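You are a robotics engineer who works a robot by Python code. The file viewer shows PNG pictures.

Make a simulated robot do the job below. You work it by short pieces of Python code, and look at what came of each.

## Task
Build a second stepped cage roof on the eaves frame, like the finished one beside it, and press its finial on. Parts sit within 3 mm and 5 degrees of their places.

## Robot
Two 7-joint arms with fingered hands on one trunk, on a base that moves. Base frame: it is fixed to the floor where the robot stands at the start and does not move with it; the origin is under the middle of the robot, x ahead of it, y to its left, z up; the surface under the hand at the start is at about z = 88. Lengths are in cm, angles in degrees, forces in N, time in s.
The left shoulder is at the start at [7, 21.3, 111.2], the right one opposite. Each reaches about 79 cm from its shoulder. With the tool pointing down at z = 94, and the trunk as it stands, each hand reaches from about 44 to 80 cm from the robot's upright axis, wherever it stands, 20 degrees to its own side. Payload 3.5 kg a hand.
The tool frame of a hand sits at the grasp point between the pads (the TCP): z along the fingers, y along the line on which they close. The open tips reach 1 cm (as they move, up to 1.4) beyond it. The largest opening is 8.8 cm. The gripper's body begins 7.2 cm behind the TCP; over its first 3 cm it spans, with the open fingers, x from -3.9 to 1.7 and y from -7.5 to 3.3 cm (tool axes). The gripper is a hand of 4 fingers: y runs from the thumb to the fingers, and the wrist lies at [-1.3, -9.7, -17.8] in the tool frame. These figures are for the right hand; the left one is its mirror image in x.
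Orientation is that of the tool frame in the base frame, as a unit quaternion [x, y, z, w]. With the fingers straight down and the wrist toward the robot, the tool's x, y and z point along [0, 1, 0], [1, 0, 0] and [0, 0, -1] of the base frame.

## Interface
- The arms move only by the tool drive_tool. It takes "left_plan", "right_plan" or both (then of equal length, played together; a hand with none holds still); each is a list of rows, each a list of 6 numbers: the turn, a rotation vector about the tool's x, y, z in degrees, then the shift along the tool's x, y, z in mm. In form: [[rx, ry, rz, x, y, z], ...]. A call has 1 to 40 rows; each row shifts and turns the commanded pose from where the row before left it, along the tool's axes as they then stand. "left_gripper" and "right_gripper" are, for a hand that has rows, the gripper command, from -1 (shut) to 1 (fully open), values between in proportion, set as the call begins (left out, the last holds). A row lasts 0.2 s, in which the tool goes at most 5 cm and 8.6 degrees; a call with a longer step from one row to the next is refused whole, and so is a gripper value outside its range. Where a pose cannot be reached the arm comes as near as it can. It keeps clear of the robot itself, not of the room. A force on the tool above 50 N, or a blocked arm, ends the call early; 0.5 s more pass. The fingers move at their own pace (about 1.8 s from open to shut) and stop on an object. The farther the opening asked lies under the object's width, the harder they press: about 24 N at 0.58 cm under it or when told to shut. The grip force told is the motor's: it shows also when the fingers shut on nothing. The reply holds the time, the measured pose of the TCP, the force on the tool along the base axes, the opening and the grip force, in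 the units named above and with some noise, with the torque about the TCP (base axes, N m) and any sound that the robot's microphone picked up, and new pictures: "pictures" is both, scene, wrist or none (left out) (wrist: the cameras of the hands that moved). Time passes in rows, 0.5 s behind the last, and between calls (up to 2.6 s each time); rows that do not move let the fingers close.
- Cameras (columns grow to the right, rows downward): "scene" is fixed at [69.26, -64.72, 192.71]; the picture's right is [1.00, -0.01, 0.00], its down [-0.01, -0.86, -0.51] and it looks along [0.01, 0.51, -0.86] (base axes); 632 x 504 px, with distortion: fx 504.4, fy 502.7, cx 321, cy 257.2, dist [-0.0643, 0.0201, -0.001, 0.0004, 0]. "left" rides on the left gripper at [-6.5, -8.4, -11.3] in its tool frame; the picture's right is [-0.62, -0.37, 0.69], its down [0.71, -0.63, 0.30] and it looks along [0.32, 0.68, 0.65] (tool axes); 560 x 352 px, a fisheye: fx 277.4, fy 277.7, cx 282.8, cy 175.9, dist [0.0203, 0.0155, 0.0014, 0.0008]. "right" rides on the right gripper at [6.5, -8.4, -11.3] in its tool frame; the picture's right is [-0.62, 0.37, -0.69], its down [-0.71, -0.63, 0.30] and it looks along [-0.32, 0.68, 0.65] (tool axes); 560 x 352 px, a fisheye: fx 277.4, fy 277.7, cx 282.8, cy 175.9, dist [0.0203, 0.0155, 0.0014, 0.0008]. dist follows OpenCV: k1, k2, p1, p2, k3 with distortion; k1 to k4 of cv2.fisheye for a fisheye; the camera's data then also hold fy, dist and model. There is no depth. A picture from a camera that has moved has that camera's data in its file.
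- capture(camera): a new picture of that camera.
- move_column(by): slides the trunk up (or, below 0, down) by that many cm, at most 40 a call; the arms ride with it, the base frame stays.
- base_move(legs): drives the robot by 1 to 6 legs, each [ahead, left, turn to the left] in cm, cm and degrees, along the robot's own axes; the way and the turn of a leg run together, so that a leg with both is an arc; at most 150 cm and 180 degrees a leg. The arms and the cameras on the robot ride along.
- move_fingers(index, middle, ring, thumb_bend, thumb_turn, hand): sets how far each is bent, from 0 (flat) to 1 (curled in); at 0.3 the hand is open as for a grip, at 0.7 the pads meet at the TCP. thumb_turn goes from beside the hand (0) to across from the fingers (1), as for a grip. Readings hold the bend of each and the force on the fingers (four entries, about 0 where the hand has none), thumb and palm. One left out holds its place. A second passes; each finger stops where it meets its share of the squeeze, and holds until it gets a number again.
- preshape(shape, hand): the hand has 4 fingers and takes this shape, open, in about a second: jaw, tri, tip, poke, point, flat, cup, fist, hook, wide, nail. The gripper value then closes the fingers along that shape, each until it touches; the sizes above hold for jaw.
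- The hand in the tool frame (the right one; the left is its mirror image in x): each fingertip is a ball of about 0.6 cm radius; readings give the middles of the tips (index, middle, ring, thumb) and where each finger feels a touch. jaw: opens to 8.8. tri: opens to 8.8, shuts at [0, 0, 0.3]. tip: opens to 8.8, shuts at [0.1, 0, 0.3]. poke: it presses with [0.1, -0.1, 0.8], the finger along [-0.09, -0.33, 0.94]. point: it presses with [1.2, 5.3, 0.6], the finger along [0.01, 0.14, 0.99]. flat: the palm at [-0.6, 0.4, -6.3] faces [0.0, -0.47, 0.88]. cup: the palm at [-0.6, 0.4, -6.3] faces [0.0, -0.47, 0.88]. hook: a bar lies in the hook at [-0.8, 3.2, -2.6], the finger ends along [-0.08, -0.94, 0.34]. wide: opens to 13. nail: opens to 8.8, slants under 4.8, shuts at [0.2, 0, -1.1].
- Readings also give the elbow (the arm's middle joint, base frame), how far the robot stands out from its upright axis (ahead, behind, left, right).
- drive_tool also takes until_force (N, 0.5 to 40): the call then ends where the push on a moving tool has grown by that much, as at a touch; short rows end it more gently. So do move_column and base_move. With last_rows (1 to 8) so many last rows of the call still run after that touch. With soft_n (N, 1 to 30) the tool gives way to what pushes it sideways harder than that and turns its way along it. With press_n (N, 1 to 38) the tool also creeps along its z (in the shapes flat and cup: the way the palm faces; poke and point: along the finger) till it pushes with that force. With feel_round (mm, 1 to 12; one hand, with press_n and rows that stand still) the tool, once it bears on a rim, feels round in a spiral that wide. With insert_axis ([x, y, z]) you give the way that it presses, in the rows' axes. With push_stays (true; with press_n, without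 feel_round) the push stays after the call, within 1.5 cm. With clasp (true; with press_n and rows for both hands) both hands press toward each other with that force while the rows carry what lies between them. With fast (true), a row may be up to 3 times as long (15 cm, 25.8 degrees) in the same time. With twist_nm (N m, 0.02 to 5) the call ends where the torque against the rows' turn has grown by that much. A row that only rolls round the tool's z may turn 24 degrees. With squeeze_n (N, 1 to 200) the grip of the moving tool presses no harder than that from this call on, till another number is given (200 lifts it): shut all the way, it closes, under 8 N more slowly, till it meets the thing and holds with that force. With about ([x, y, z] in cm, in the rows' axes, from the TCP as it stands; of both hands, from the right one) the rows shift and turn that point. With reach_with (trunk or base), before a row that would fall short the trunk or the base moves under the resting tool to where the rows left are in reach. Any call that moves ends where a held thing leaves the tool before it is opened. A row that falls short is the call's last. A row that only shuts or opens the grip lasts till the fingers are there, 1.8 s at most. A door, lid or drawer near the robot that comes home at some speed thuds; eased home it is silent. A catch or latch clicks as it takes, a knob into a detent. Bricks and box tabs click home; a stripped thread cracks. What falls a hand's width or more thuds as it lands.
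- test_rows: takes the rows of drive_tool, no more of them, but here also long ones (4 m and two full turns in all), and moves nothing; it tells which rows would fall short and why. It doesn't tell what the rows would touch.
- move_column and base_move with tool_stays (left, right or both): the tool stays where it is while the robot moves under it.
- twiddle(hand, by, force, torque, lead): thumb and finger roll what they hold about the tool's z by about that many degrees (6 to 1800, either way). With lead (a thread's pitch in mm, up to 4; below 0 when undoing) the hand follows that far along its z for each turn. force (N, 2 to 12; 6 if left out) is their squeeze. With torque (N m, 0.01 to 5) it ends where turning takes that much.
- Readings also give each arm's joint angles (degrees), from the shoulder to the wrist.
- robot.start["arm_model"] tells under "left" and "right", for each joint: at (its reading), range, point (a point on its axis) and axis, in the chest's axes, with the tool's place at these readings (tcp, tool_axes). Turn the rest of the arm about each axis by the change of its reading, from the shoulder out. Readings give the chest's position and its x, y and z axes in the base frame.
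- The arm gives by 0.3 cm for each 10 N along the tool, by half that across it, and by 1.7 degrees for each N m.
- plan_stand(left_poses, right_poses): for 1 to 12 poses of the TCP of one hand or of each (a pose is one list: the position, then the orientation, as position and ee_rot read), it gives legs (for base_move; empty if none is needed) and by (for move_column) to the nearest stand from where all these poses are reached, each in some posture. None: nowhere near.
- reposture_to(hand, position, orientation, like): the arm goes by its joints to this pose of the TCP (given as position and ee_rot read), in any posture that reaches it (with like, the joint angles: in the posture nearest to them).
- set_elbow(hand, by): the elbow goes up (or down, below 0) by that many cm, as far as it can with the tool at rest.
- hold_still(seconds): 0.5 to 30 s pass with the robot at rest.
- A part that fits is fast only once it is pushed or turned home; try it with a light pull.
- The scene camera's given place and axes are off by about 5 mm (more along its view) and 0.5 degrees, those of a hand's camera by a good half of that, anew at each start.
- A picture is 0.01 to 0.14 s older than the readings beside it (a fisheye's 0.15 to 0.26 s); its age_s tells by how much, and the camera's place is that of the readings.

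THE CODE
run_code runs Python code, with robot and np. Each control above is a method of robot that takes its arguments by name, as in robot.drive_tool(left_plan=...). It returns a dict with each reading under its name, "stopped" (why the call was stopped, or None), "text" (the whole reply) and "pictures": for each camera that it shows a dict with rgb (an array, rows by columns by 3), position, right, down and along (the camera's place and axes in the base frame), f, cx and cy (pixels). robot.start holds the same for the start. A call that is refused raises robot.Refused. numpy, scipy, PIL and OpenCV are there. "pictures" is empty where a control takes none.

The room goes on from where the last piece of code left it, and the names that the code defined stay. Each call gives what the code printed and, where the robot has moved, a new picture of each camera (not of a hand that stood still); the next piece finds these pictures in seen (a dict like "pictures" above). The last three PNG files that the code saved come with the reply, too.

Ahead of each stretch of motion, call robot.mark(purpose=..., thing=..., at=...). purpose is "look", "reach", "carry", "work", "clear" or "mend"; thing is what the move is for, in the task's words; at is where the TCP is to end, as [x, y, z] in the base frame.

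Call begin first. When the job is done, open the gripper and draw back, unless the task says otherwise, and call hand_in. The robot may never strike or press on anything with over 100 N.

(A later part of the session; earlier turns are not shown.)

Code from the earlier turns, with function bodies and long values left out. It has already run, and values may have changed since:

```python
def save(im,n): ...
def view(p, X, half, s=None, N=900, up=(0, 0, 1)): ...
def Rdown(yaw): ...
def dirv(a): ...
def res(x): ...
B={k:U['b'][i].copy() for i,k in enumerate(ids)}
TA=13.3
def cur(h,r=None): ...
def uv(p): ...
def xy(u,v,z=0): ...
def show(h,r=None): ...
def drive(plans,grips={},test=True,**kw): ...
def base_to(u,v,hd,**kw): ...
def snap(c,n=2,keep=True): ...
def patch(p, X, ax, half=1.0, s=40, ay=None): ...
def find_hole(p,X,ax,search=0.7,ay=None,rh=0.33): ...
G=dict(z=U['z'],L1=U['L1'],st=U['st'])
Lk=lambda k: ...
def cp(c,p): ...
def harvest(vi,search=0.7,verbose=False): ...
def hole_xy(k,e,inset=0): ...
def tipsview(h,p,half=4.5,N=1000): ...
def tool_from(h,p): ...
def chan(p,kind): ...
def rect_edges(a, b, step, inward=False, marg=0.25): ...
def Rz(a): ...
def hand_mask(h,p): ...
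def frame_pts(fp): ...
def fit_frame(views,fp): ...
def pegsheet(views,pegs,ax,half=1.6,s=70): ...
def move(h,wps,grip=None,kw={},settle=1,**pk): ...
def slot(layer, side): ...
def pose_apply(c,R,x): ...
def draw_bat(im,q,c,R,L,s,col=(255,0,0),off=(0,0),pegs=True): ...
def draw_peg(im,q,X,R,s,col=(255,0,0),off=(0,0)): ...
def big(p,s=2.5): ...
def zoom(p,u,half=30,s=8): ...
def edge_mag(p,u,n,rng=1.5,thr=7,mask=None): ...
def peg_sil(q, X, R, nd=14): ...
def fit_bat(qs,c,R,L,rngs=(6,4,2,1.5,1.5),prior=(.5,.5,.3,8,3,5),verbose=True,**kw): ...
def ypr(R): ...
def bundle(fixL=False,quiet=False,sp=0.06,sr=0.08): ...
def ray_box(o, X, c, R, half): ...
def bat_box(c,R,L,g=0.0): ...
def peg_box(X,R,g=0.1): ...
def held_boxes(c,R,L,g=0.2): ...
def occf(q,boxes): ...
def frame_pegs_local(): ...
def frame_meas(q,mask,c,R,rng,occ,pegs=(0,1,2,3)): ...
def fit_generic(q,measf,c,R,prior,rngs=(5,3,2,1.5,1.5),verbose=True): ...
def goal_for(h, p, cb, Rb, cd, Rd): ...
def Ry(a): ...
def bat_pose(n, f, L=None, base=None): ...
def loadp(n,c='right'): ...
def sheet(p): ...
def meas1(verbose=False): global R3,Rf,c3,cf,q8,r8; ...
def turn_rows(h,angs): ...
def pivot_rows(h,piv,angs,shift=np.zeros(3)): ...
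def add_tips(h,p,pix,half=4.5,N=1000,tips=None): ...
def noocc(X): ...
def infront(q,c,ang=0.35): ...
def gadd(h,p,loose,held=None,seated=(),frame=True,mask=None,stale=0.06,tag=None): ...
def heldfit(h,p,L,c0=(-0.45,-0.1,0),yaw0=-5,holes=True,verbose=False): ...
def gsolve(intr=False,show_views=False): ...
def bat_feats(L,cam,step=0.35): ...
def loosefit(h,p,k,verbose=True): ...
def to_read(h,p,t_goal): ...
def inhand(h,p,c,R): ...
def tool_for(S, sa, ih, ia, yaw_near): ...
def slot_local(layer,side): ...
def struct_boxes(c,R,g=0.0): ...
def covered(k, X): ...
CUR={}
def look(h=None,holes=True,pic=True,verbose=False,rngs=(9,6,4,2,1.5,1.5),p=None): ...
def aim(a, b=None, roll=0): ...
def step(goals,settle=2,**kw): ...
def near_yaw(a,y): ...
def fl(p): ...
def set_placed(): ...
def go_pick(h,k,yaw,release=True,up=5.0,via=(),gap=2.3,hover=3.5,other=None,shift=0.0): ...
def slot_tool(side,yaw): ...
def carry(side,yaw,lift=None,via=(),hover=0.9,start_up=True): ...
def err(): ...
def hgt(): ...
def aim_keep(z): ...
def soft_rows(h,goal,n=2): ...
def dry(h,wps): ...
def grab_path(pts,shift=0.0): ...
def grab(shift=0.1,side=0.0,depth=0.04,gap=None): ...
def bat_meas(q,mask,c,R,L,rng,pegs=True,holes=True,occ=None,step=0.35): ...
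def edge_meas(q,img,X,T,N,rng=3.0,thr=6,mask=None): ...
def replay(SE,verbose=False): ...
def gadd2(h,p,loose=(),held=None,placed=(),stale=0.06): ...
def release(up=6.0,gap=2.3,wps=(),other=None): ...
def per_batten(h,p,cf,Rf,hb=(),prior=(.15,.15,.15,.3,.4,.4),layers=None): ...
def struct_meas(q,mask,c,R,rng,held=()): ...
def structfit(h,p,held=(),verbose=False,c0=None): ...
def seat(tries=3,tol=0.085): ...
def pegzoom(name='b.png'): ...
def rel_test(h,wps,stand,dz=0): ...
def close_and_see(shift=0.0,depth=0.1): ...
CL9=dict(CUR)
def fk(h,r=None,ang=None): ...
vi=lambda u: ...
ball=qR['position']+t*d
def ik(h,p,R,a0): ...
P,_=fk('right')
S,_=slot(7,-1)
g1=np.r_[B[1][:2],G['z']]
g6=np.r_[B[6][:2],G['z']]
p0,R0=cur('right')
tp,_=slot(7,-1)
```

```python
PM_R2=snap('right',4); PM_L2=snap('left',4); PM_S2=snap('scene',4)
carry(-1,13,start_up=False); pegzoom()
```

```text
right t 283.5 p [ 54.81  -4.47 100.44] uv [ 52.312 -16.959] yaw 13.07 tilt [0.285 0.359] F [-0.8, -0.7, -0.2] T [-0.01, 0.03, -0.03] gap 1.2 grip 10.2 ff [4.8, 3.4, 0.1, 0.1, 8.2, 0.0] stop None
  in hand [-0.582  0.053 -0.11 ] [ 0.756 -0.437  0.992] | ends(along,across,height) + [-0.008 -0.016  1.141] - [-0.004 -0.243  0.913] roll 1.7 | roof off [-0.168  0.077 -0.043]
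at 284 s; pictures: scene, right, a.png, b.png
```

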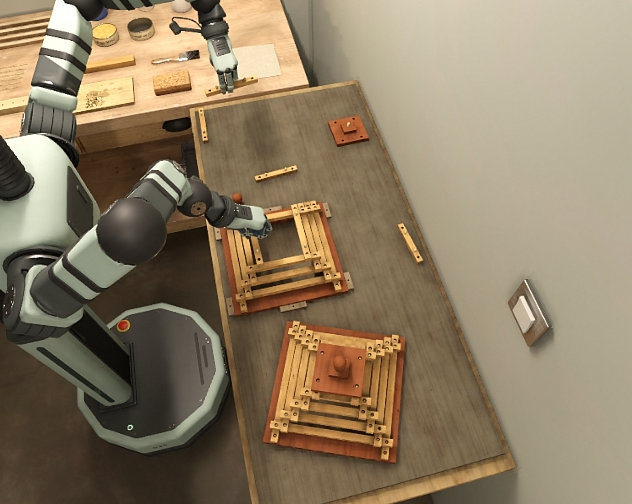

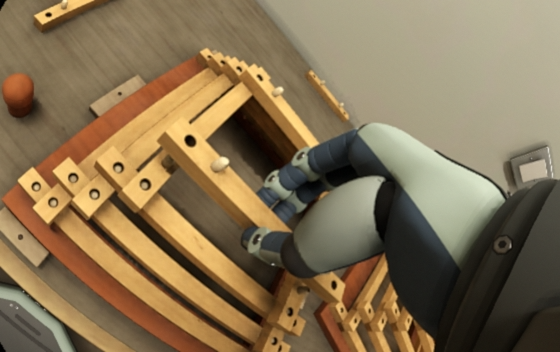

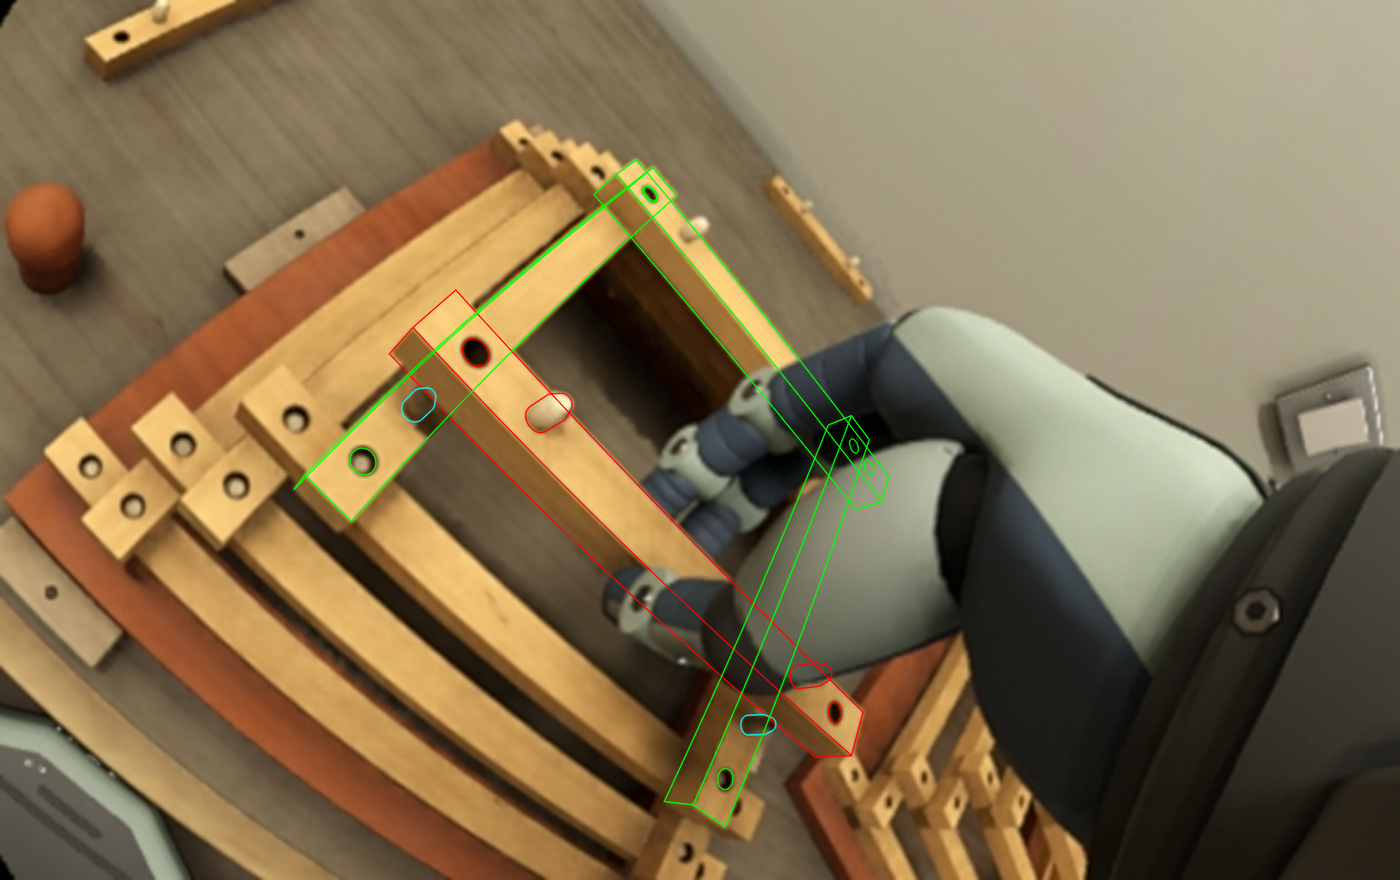

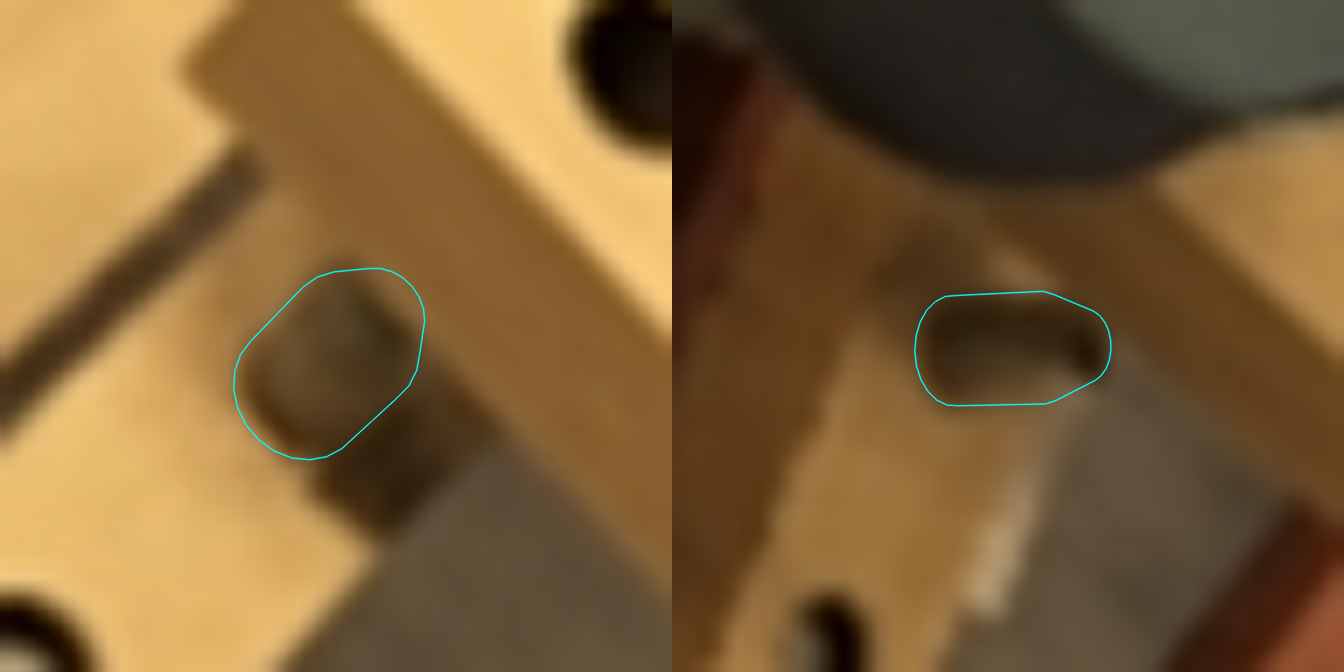

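```python
ok=seat()
```

```text
right t 284.5 p [54.42 -4.38 99.57] uv [ 51.953 -16.782] yaw 12.18 tilt [0.216 0.268] F [0.6, 0.1, -0.8] T [0.01, 0.0, 0.01] gap 1.2 grip 9.7 ff [4.8, 3.4, 0.0, 0.0, 8.2, 0.0] stop None
  in hand [-0.594  0.077 -0.077] [ 0.671 -0.292  0.75 ] | ends(along,across,height) + [0.145 0.091 0.366] - [0.147 0.104 0.179] roll 1.4 | roof off [-0.108 -0.014  0.041]
right t 285.1 p [54.57 -4.39 99.52] uv [ 52.096 -16.826] yaw 12.18 tilt [0.377 0.285] F [0.6, -0.5, 0.5] T [-0.02, -0.02, 0.0] gap 1.2 grip 10.2 ff [4.8, 3.4, 0.0, 0.0, 8.2, 0.0] stop None
  in hand [-0.596  0.073 -0.084] [ 0.726 -0.369  0.737] | ends(along,across,height) + [0.054 0.021 0.315] - [0.055 0.022 0.115] roll 1.5 | roof off [-0.069 -0.129 -0.126]
right t 286.7 p [54.56 -4.68 98.4 ] uv [ 52.02  -17.106] yaw 12.09 tilt [-0.038 -0.411] F [-0.6, 0.5, 2.3] T [0.02, -0.01, -0.01] gap 1.2 grip 9.8 ff [5.1, 3.6, 0.0, 0.0, 8.3, 0.0] stop None
  in hand [-0.594  0.077 -0.088] [ 0.731 -0.245 -0.128] | ends(along,across,height) + [-0.051 -0.021 -0.929] - [-0.051  0.049 -0.913] roll 0.2 | roof off [-0.06   0.054  0.014]
SEATED
at 287 s; pictures: scene, right, a.png
```

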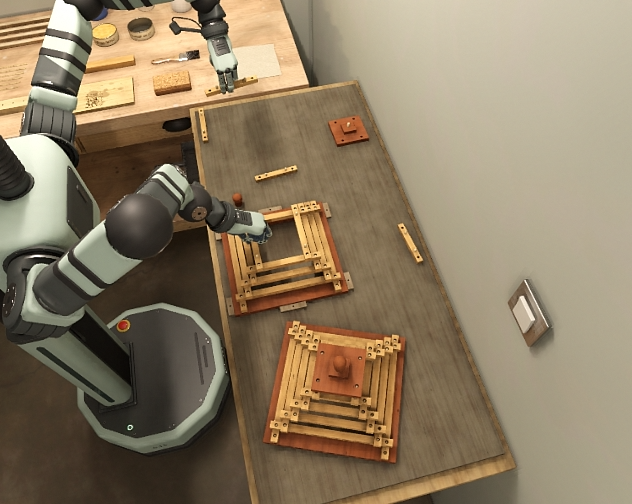

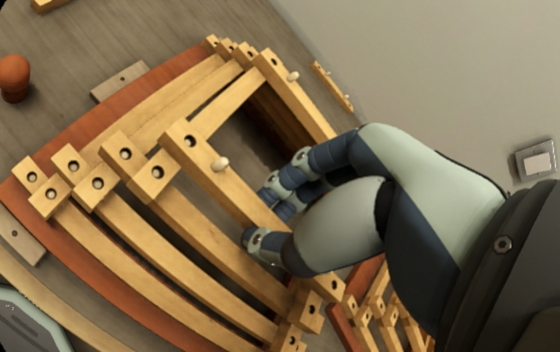

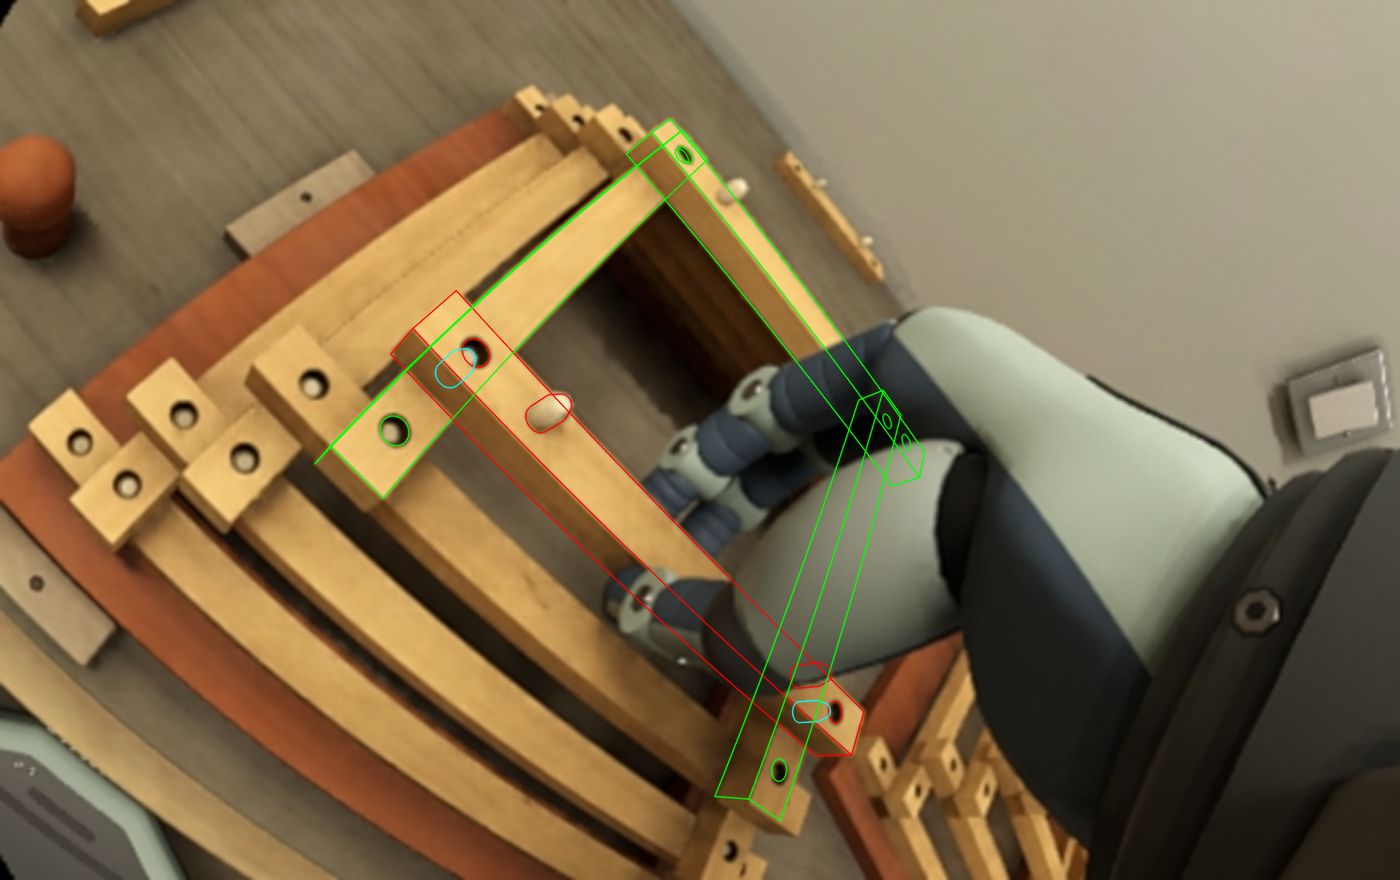

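```python
release(up=7,wps=[(xy(58,-43,115),Rdown(13))])
CUR.clear(); CUR.update(CL9)
carry(-1,-77,start_up=False); pegzoom()
```

```text
right t 288.2 p [54.6  -4.54 98.31] uv [ 52.091 -16.979] yaw 12.09 tilt [-0.038 -0.411] F [-0.1, 0.2, -0.2] T [0.0, 0.04, 0.0] gap 2.37 grip 0.1 ff [0.0, 0.0, 0.0, 0.1, 0.0, 0.0] stop None
right t 291.7 p [ 66.41 -28.61 114.94] uv [ 58.047 -43.12 ] yaw 12.75 tilt [0.054 0.251] F [0.3, -0.4, 0.3] T [0.0, 0.01, 0.0] gap 2.44 grip 0.0 ff [0.1, 0.1, 0.0, 0.0, 0.0, 0.0] stop None
left t 296.6 p [ 59.58  -8.53 101.79] uv [ 56.02  -22.008] yaw -76.45 tilt [-0.81   0.019] F [1.3, -0.5, -0.2] T [0.01, 0.0, 0.01] gap 0.77 grip 9.8 ff [5.5, 4.2, 0.1, 0.0, 9.6, 0.0] stop None
  in hand [ 1.664 -0.036  0.012] [-4.05  -1.087  0.904] | ends(along,across,height) + [ 0.147 -0.37   1.123] - [0.168 0.286 0.963] roll 0.1 | roof off [-0.096 -0.164 -0.067]
at 297 s; pictures: scene, right, left, a.png, b.png
```

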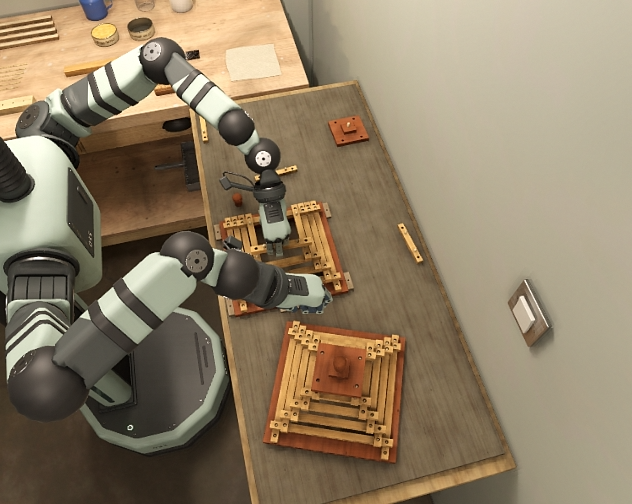

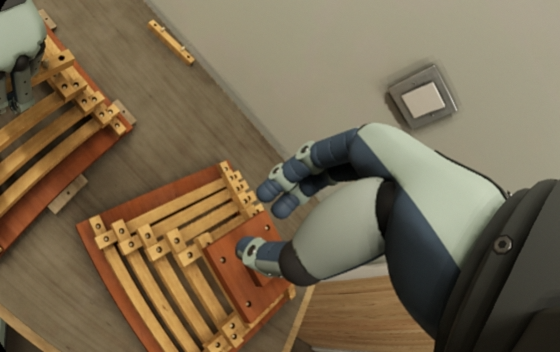

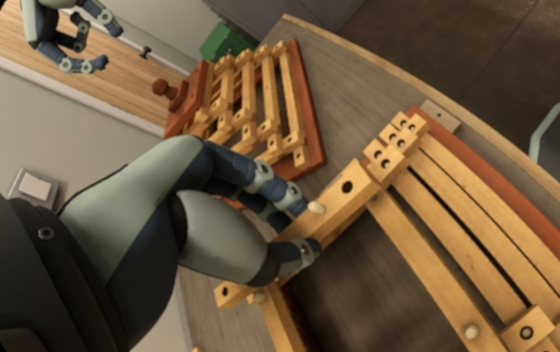

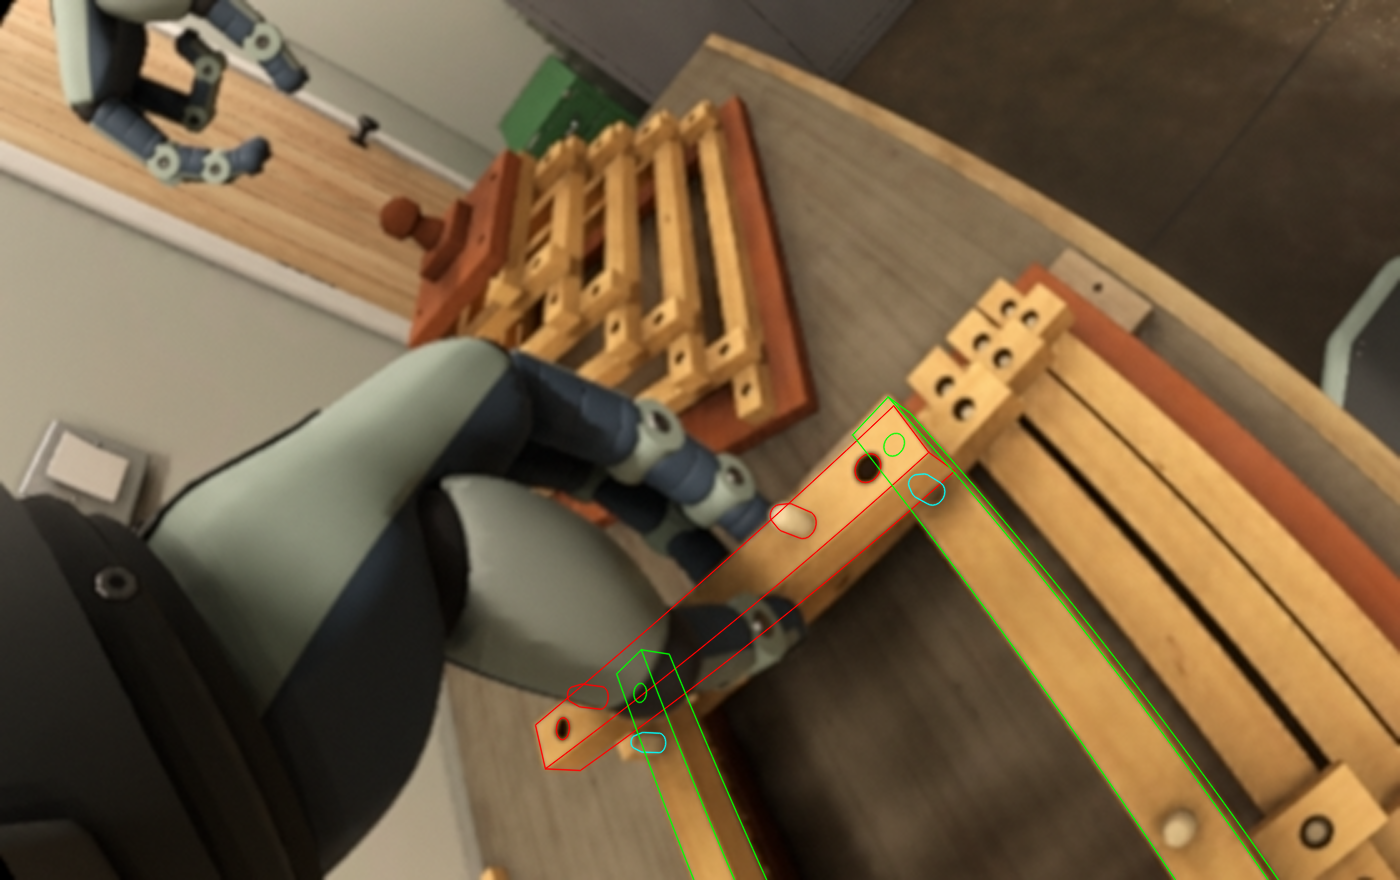

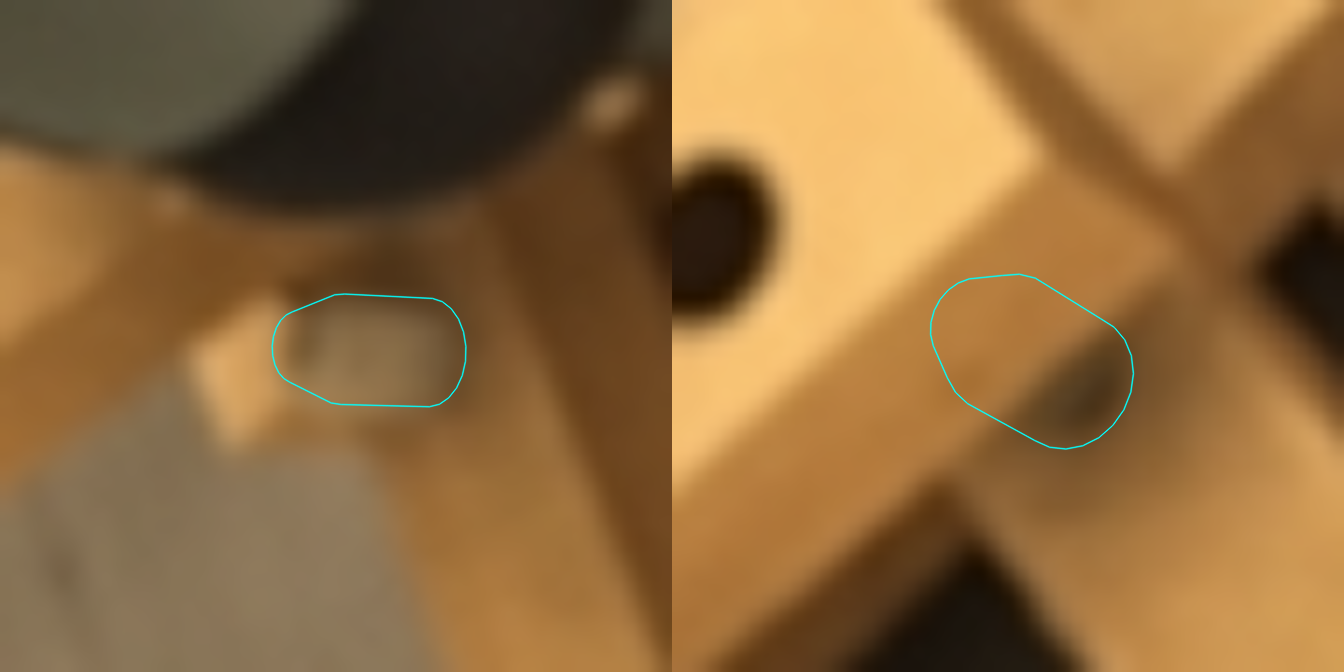

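```python
PF_side=snap('left',6)
save(view(cp('left',PF_side),np.r_[ball[:2],104.5],4.0),'c.png')
ok=seat()
```

```text
left t 297.4 p [ 59.49  -8.83 100.99] uv [ 55.863 -22.279] yaw -72.75 tilt [-0.68  -0.103] F [-0.3, 0.1, -0.4] T [0.01, 0.01, 0.03] gap 0.79 grip 10.1 ff [5.8, 4.5, 0.0, 0.1, 10.1, 0.0] stop None
  in hand [ 1.65  -0.078  0.008] [-1.893 -0.527  0.963] | ends(along,across,height) + [0.008 0.303 0.398] - [ 0.017 -0.126  0.386] roll 0.4 | roof off [-0.215 -0.159 -0.261]
left t 298.4 p [ 59.25  -8.87 100.66] uv [ 55.62  -22.263] yaw -75.29 tilt [-0.894 -0.231] F [0.0, -0.3, 0.2] T [-0.02, 0.01, 0.05] gap 0.81 grip 10.2 ff [5.9, 3.6, 0.1, 0.0, 9.6, 0.0] stop None
  in hand [ 1.675 -0.076  0.009] [-1.298 -1.067  1.268] | ends(along,across,height) + [0.008 0.052 0.111] - [ 0.009 -0.052  0.04 ] roll 0.4 | roof off [-0.049 -0.186 -0.018]
left t 300.0 p [59.34 -8.85 99.74] uv [ 55.712 -22.264] yaw -75.75 tilt [-0.753 -0.441] F [-0.9, -0.1, 0.6] T [0.0, -0.02, -0.02] gap 0.81 grip 9.9 ff [6.3, 3.6, 0.1, 0.0, 9.8, 0.0] stop stopped in row 6 (left hand): the force on the tool changed by as much as was asked; the commanded pose now lies on the row's line, as far along as the tool got
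  in hand [ 1.677 -0.103 -0.022] [-1.46  -0.163  1.522] | ends(along,across,height) + [-0.045  0.103 -0.897] - [-0.044  0.109 -0.774] roll 0.6 | roof off [-0.003 -0.191 -0.143]
SEATED
at 300 s; pictures: scene, left, c.png, a.png
```

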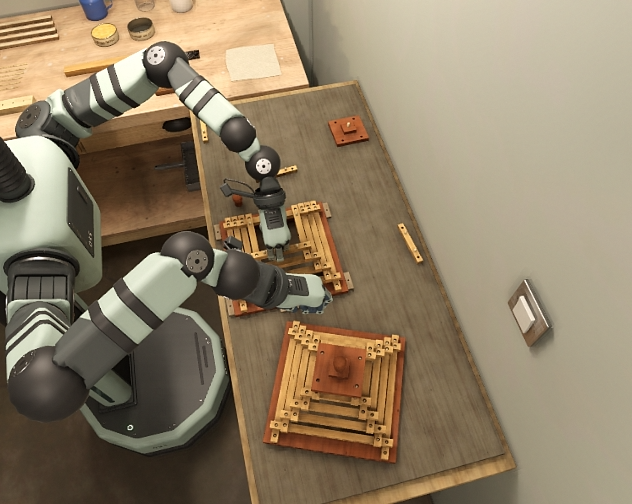

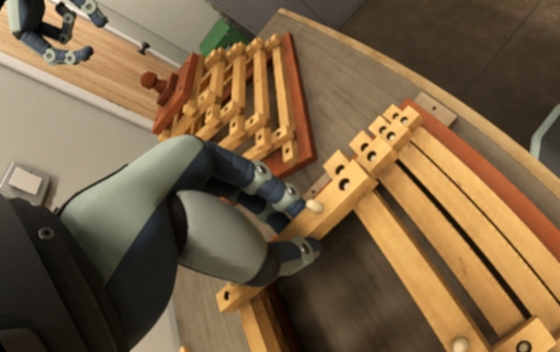

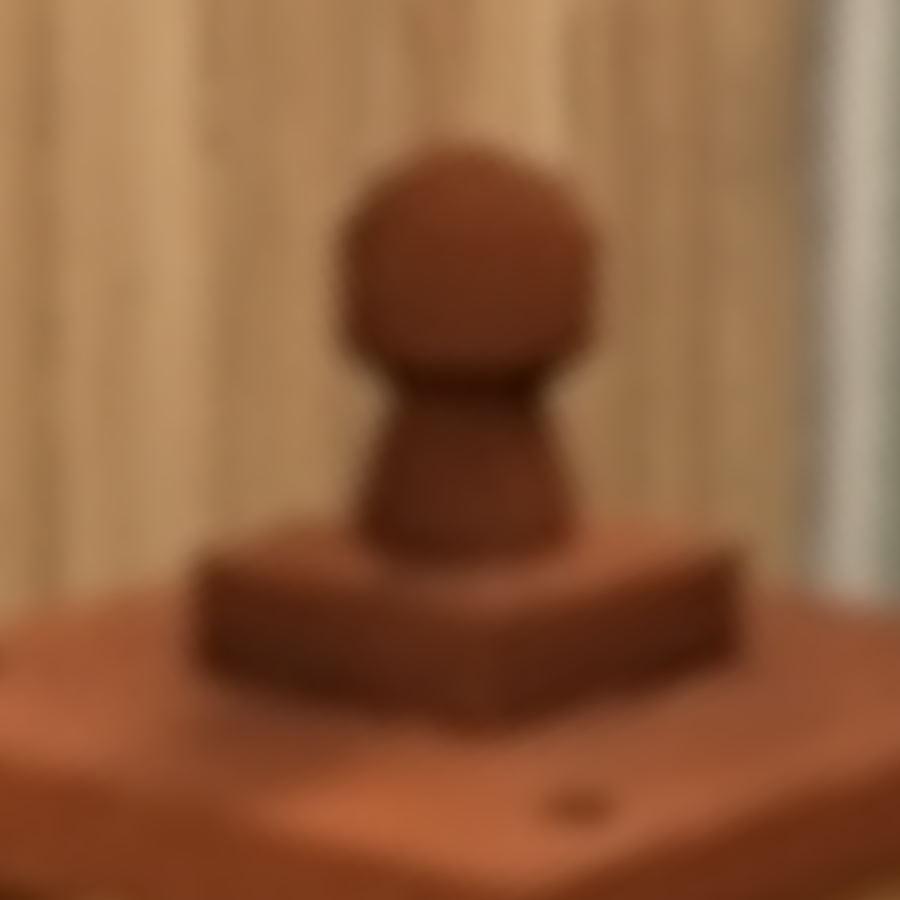

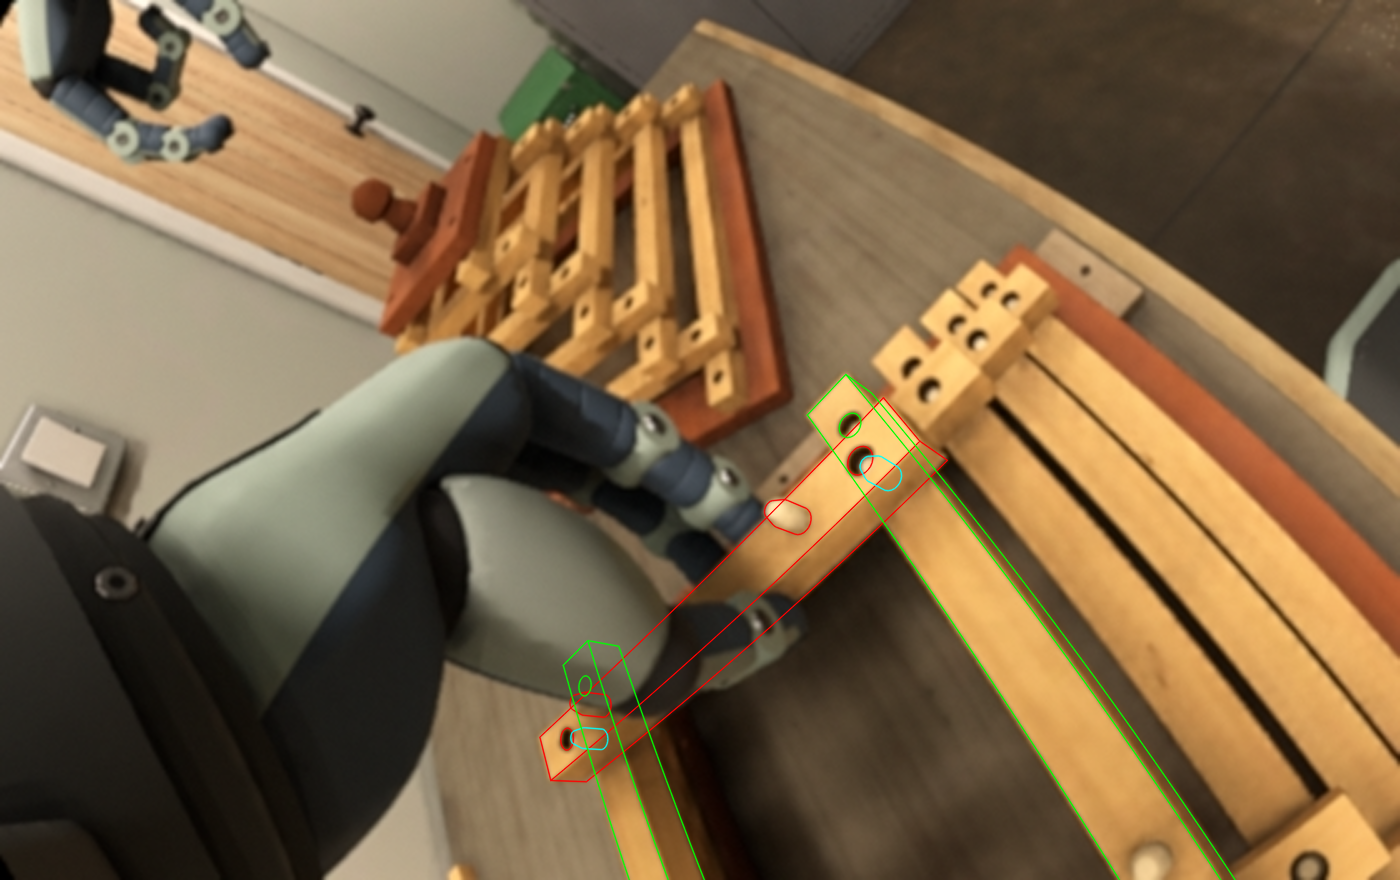

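```python
set_placed(); p0,R0=cur('left')
print(dry('left',[(p0+[0,0,5],R0),(g1+[0,0,9],Rdown(12.5)),(g1+[0,0,3.5],Rdown(12.5)),(g1-1.4*dirv(103),Rdown(12.5))]))
go_pick('left',1,13,release=True,up=5.0,shift=-1.3)
```

```text
every row is in reach
left t 301.6 p [59.27 -8.79 99.62] uv [ 55.658 -22.189] yaw -75.75 tilt [-0.753 -0.441] F [-0.7, 0.4, 1.5] T [0.0, 0.0, 0.02] gap 2.25 grip 0.0 ff [0.1, 0.1, 0.0, 0.0, 0.0, 0.0] stop None
left t 307.0 p [37.03 38.83 93.69] uv [44.97 29.27] yaw 12.18 tilt [-0.127 -0.34 ] F [-0.8, 0.5, 0.9] T [-0.01, 0.01, -0.01] gap 2.23 grip 0.2 ff [0.1, 0.0, 0.0, 0.0, 0.0, 0.0] stop None
loose 1 [36.707 39.822 90.338] [-77.711   0.021  -0.016] was [ 36.522  40.117 -77.559]
at 307 s; pictures: scene, left, a.png
```

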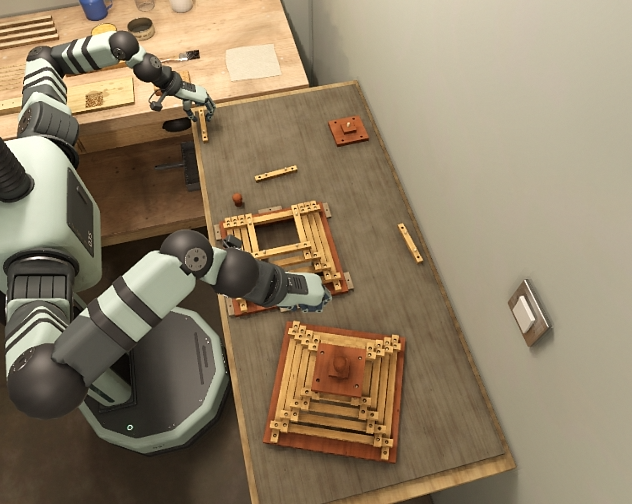

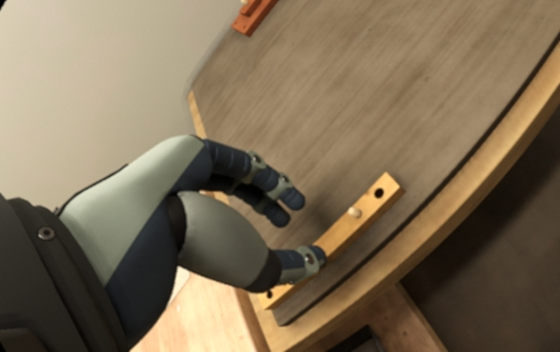

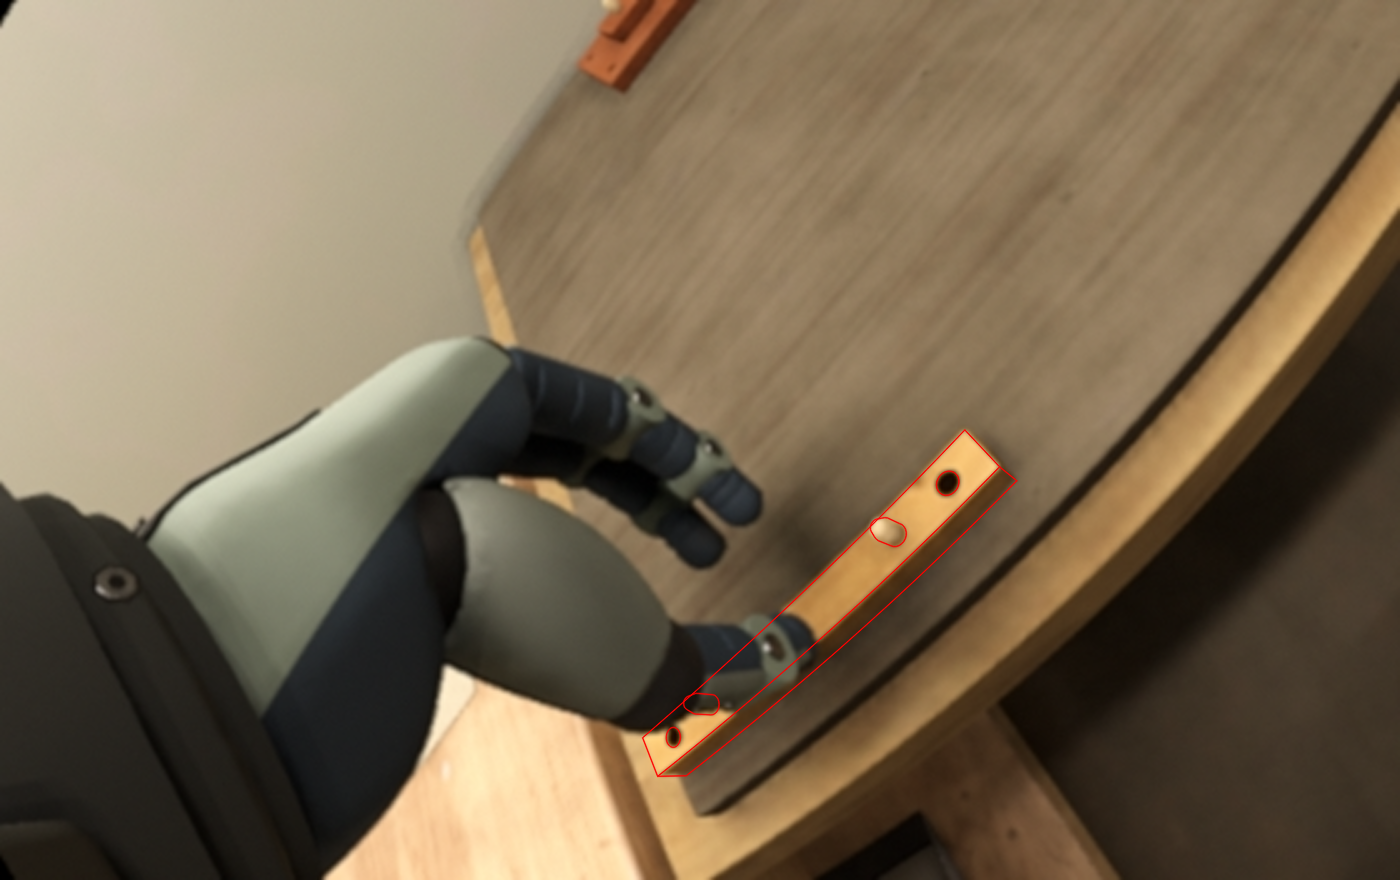

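```python
if grab(shift=-1.3,depth=0.0):
    p0,R0=cur('left')
    carry(1,-77,lift=8,via=[(xy(53,12,106),Rdown(-30))]); pegzoom()
```

```text
left t 308.9 p [36.83 38.59 90.15] uv [44.72  29.082] yaw 12.66 tilt [0.054 0.25 ] F [-0.5, 0.5, 0.2] T [-0.01, -0.01, 0.0] gap 2.23 grip 0.1 ff [0.1, 0.1, 0.1, 0.0, 0.0, 0.0] stop None
left t 310.2 p [36.83 38.58 90.18] uv [44.717 29.073] yaw 12.66 tilt [-0.107  0.233] F [0.0, 0.8, 0.7] T [0.01, -0.02, -0.01] gap 0.88 grip 10.1 ff [4.1, 5.5, 0.0, 0.1, 9.7, 0.0] stop None
  in hand [1.421 0.053 0.058] [ 2.562 -0.651  2.309] [[-0.73, 1.2, 0.28], [0.73, 1.2, 0.38], [2.09, -0.57, -4.95], [-0.02, -1.01, 0.31]]
left t 315.4 p [ 57.6    0.48 101.82] uv [ 56.166 -12.784] yaw -79.77 tilt [-2.584 -0.691] F [-0.2, 0.4, -0.5] T [-0.01, -0.02, 0.02] gap 0.88 grip 10.2 ff [4.0, 5.7, 0.0, 0.0, 9.8, 0.0] stop None
  in hand [1.384 0.073 0.076] [1.432 1.082 2.51 ] | ends(along,across,height) + [-0.038 -0.143  0.954] - [-0.028  0.122  1.337] roll 0.0 | roof off [-0.037  0.073 -0.01 ]
at 315 s; pictures: scene, left, a.png, b.png
```

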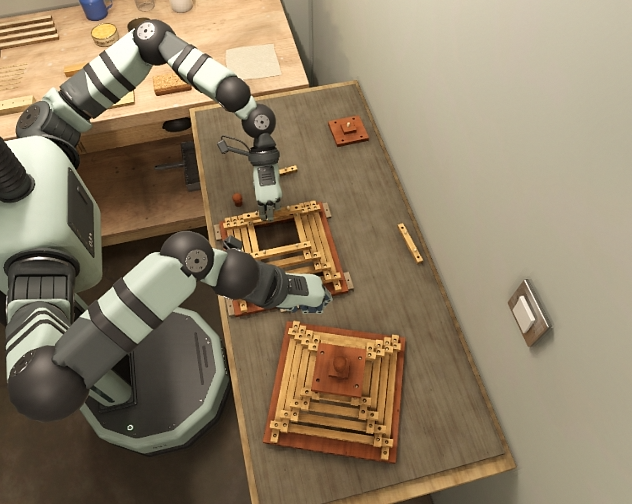

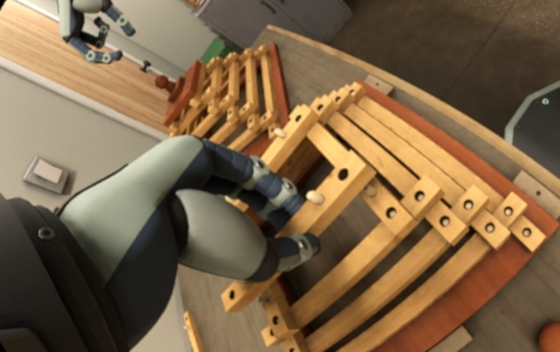

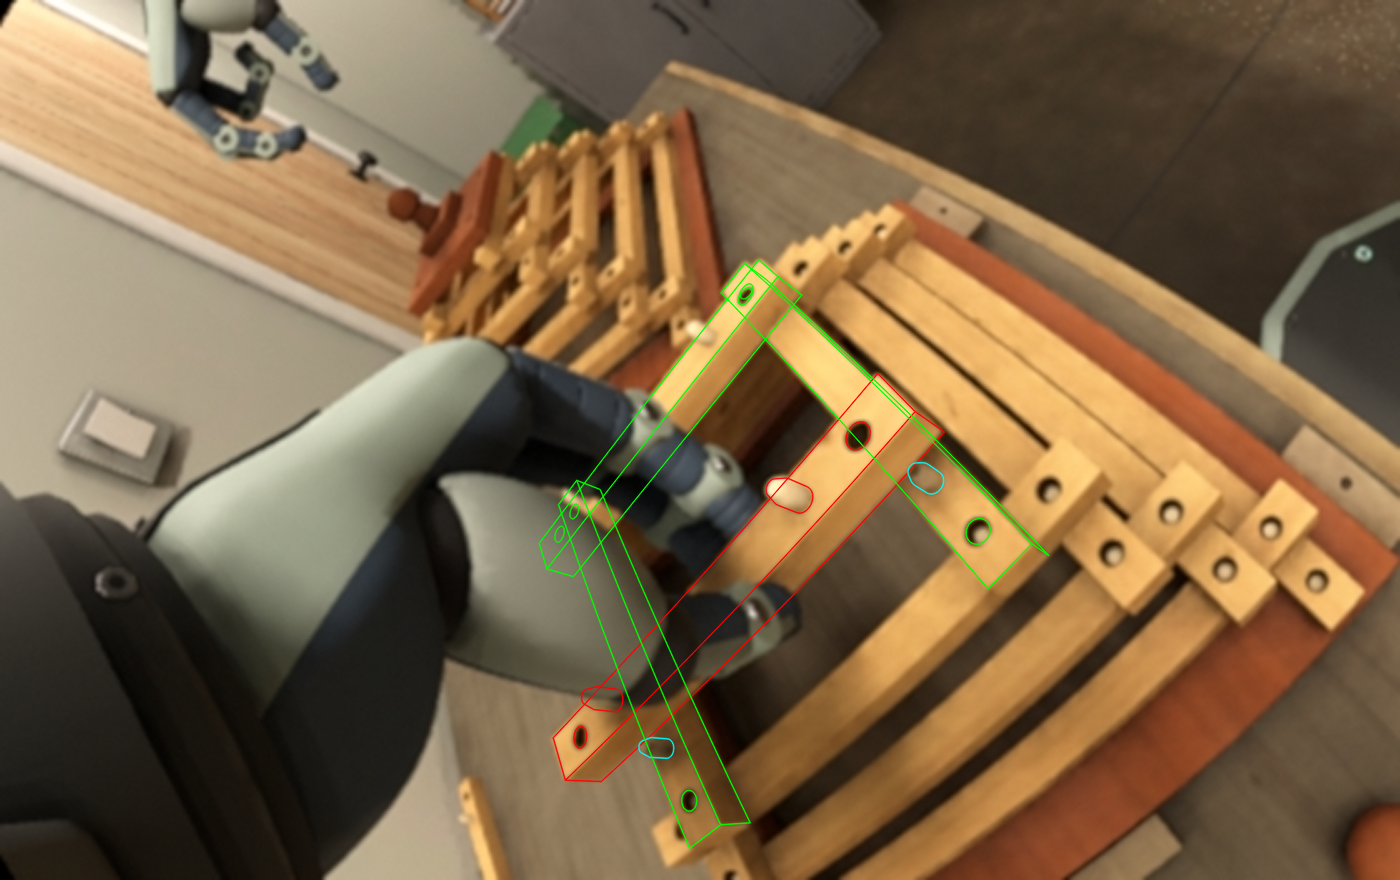

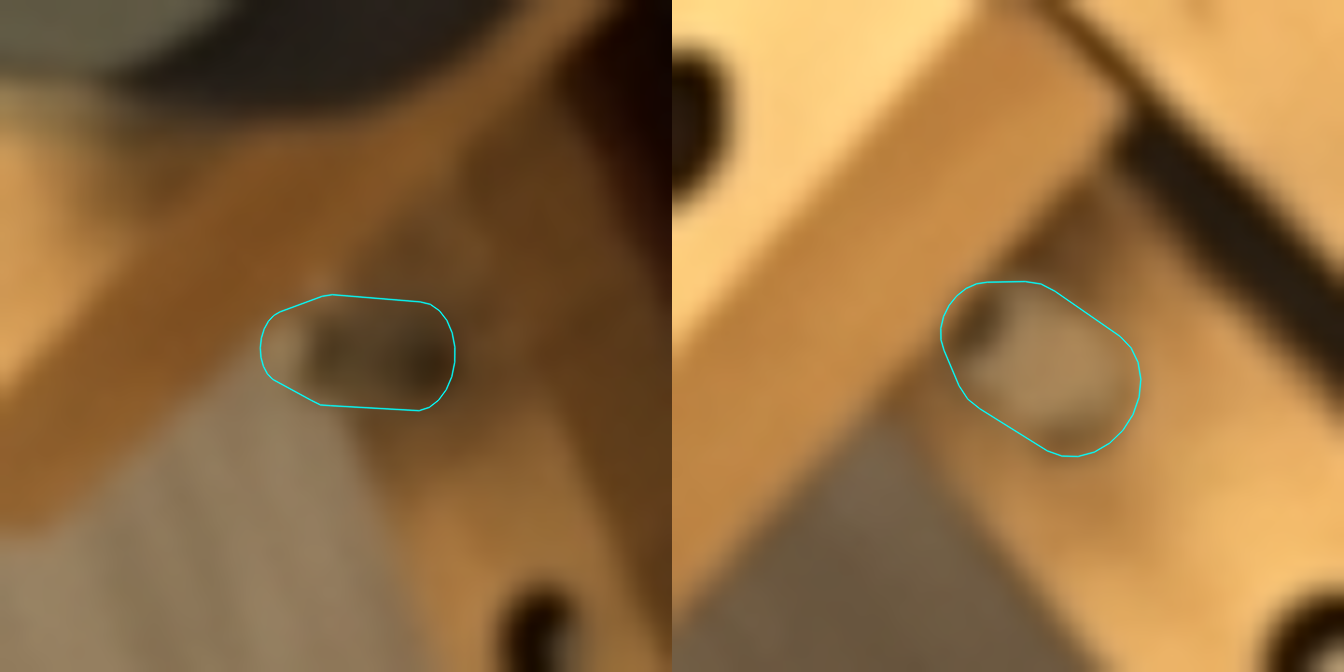

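```python
ok=seat()
```

```text
left t 316.2 p [ 57.52   0.41 101.17] uv [ 56.072 -12.833] yaw -78.30 tilt [-2.337  0.336] F [-0.1, 0.2, -0.3] T [0.03, 0.01, 0.01] gap 0.88 grip 9.8 ff [4.1, 6.0, 0.0, 0.0, 9.9, 0.0] stop None
  in hand [1.397 0.088 0.073] [0.733 1.209 2.323] | ends(along,across,height) + [0.02  0.062 0.296] - [0.023 0.198 0.52 ] roll 0.0 | roof off [-0.148 -0.129 -0.137]
left t 316.9 p [ 57.69   0.39 100.96] uv [ 56.232 -12.892] yaw -77.85 tilt [-2.413  1.011] F [0.5, -0.1, -0.2] T [0.0, -0.03, -0.02] gap 0.88 grip 9.9 ff [4.1, 6.0, 0.0, 0.1, 10.0, 0.0] stop None
  in hand [1.402 0.088 0.07 ] [0.627 1.242 2.562] | ends(along,across,height) + [0.101 0.041 0.128] - [0.102 0.09  0.268] roll 0.1 | roof off [ 0.049 -0.183 -0.033]
left t 319.0 p [57.49  0.25 99.85] uv [ 56.006 -12.982] yaw -77.39 tilt [-2.289  0.9  ] F [0.1, -0.4, 0.4] T [0.0, 0.01, -0.01] gap 0.89 grip 10.5 ff [4.1, 6.1, 0.1, 0.0, 10.2, 0.0] stop stopped in row 7 (left hand): the force on the tool changed by as much as was asked; the commanded pose now lies on the row's line, as far along as the tool got
  in hand [1.42  0.094 0.071] [-0.018  0.922  2.72 ] | ends(along,across,height) + [ 0.008 -0.022 -0.947] - [ 0.008  0.035 -0.859] roll 0.3 | roof off [-0.087 -0.176  0.015]
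SEATED
at 319 s; pictures: scene, left, a.png
```

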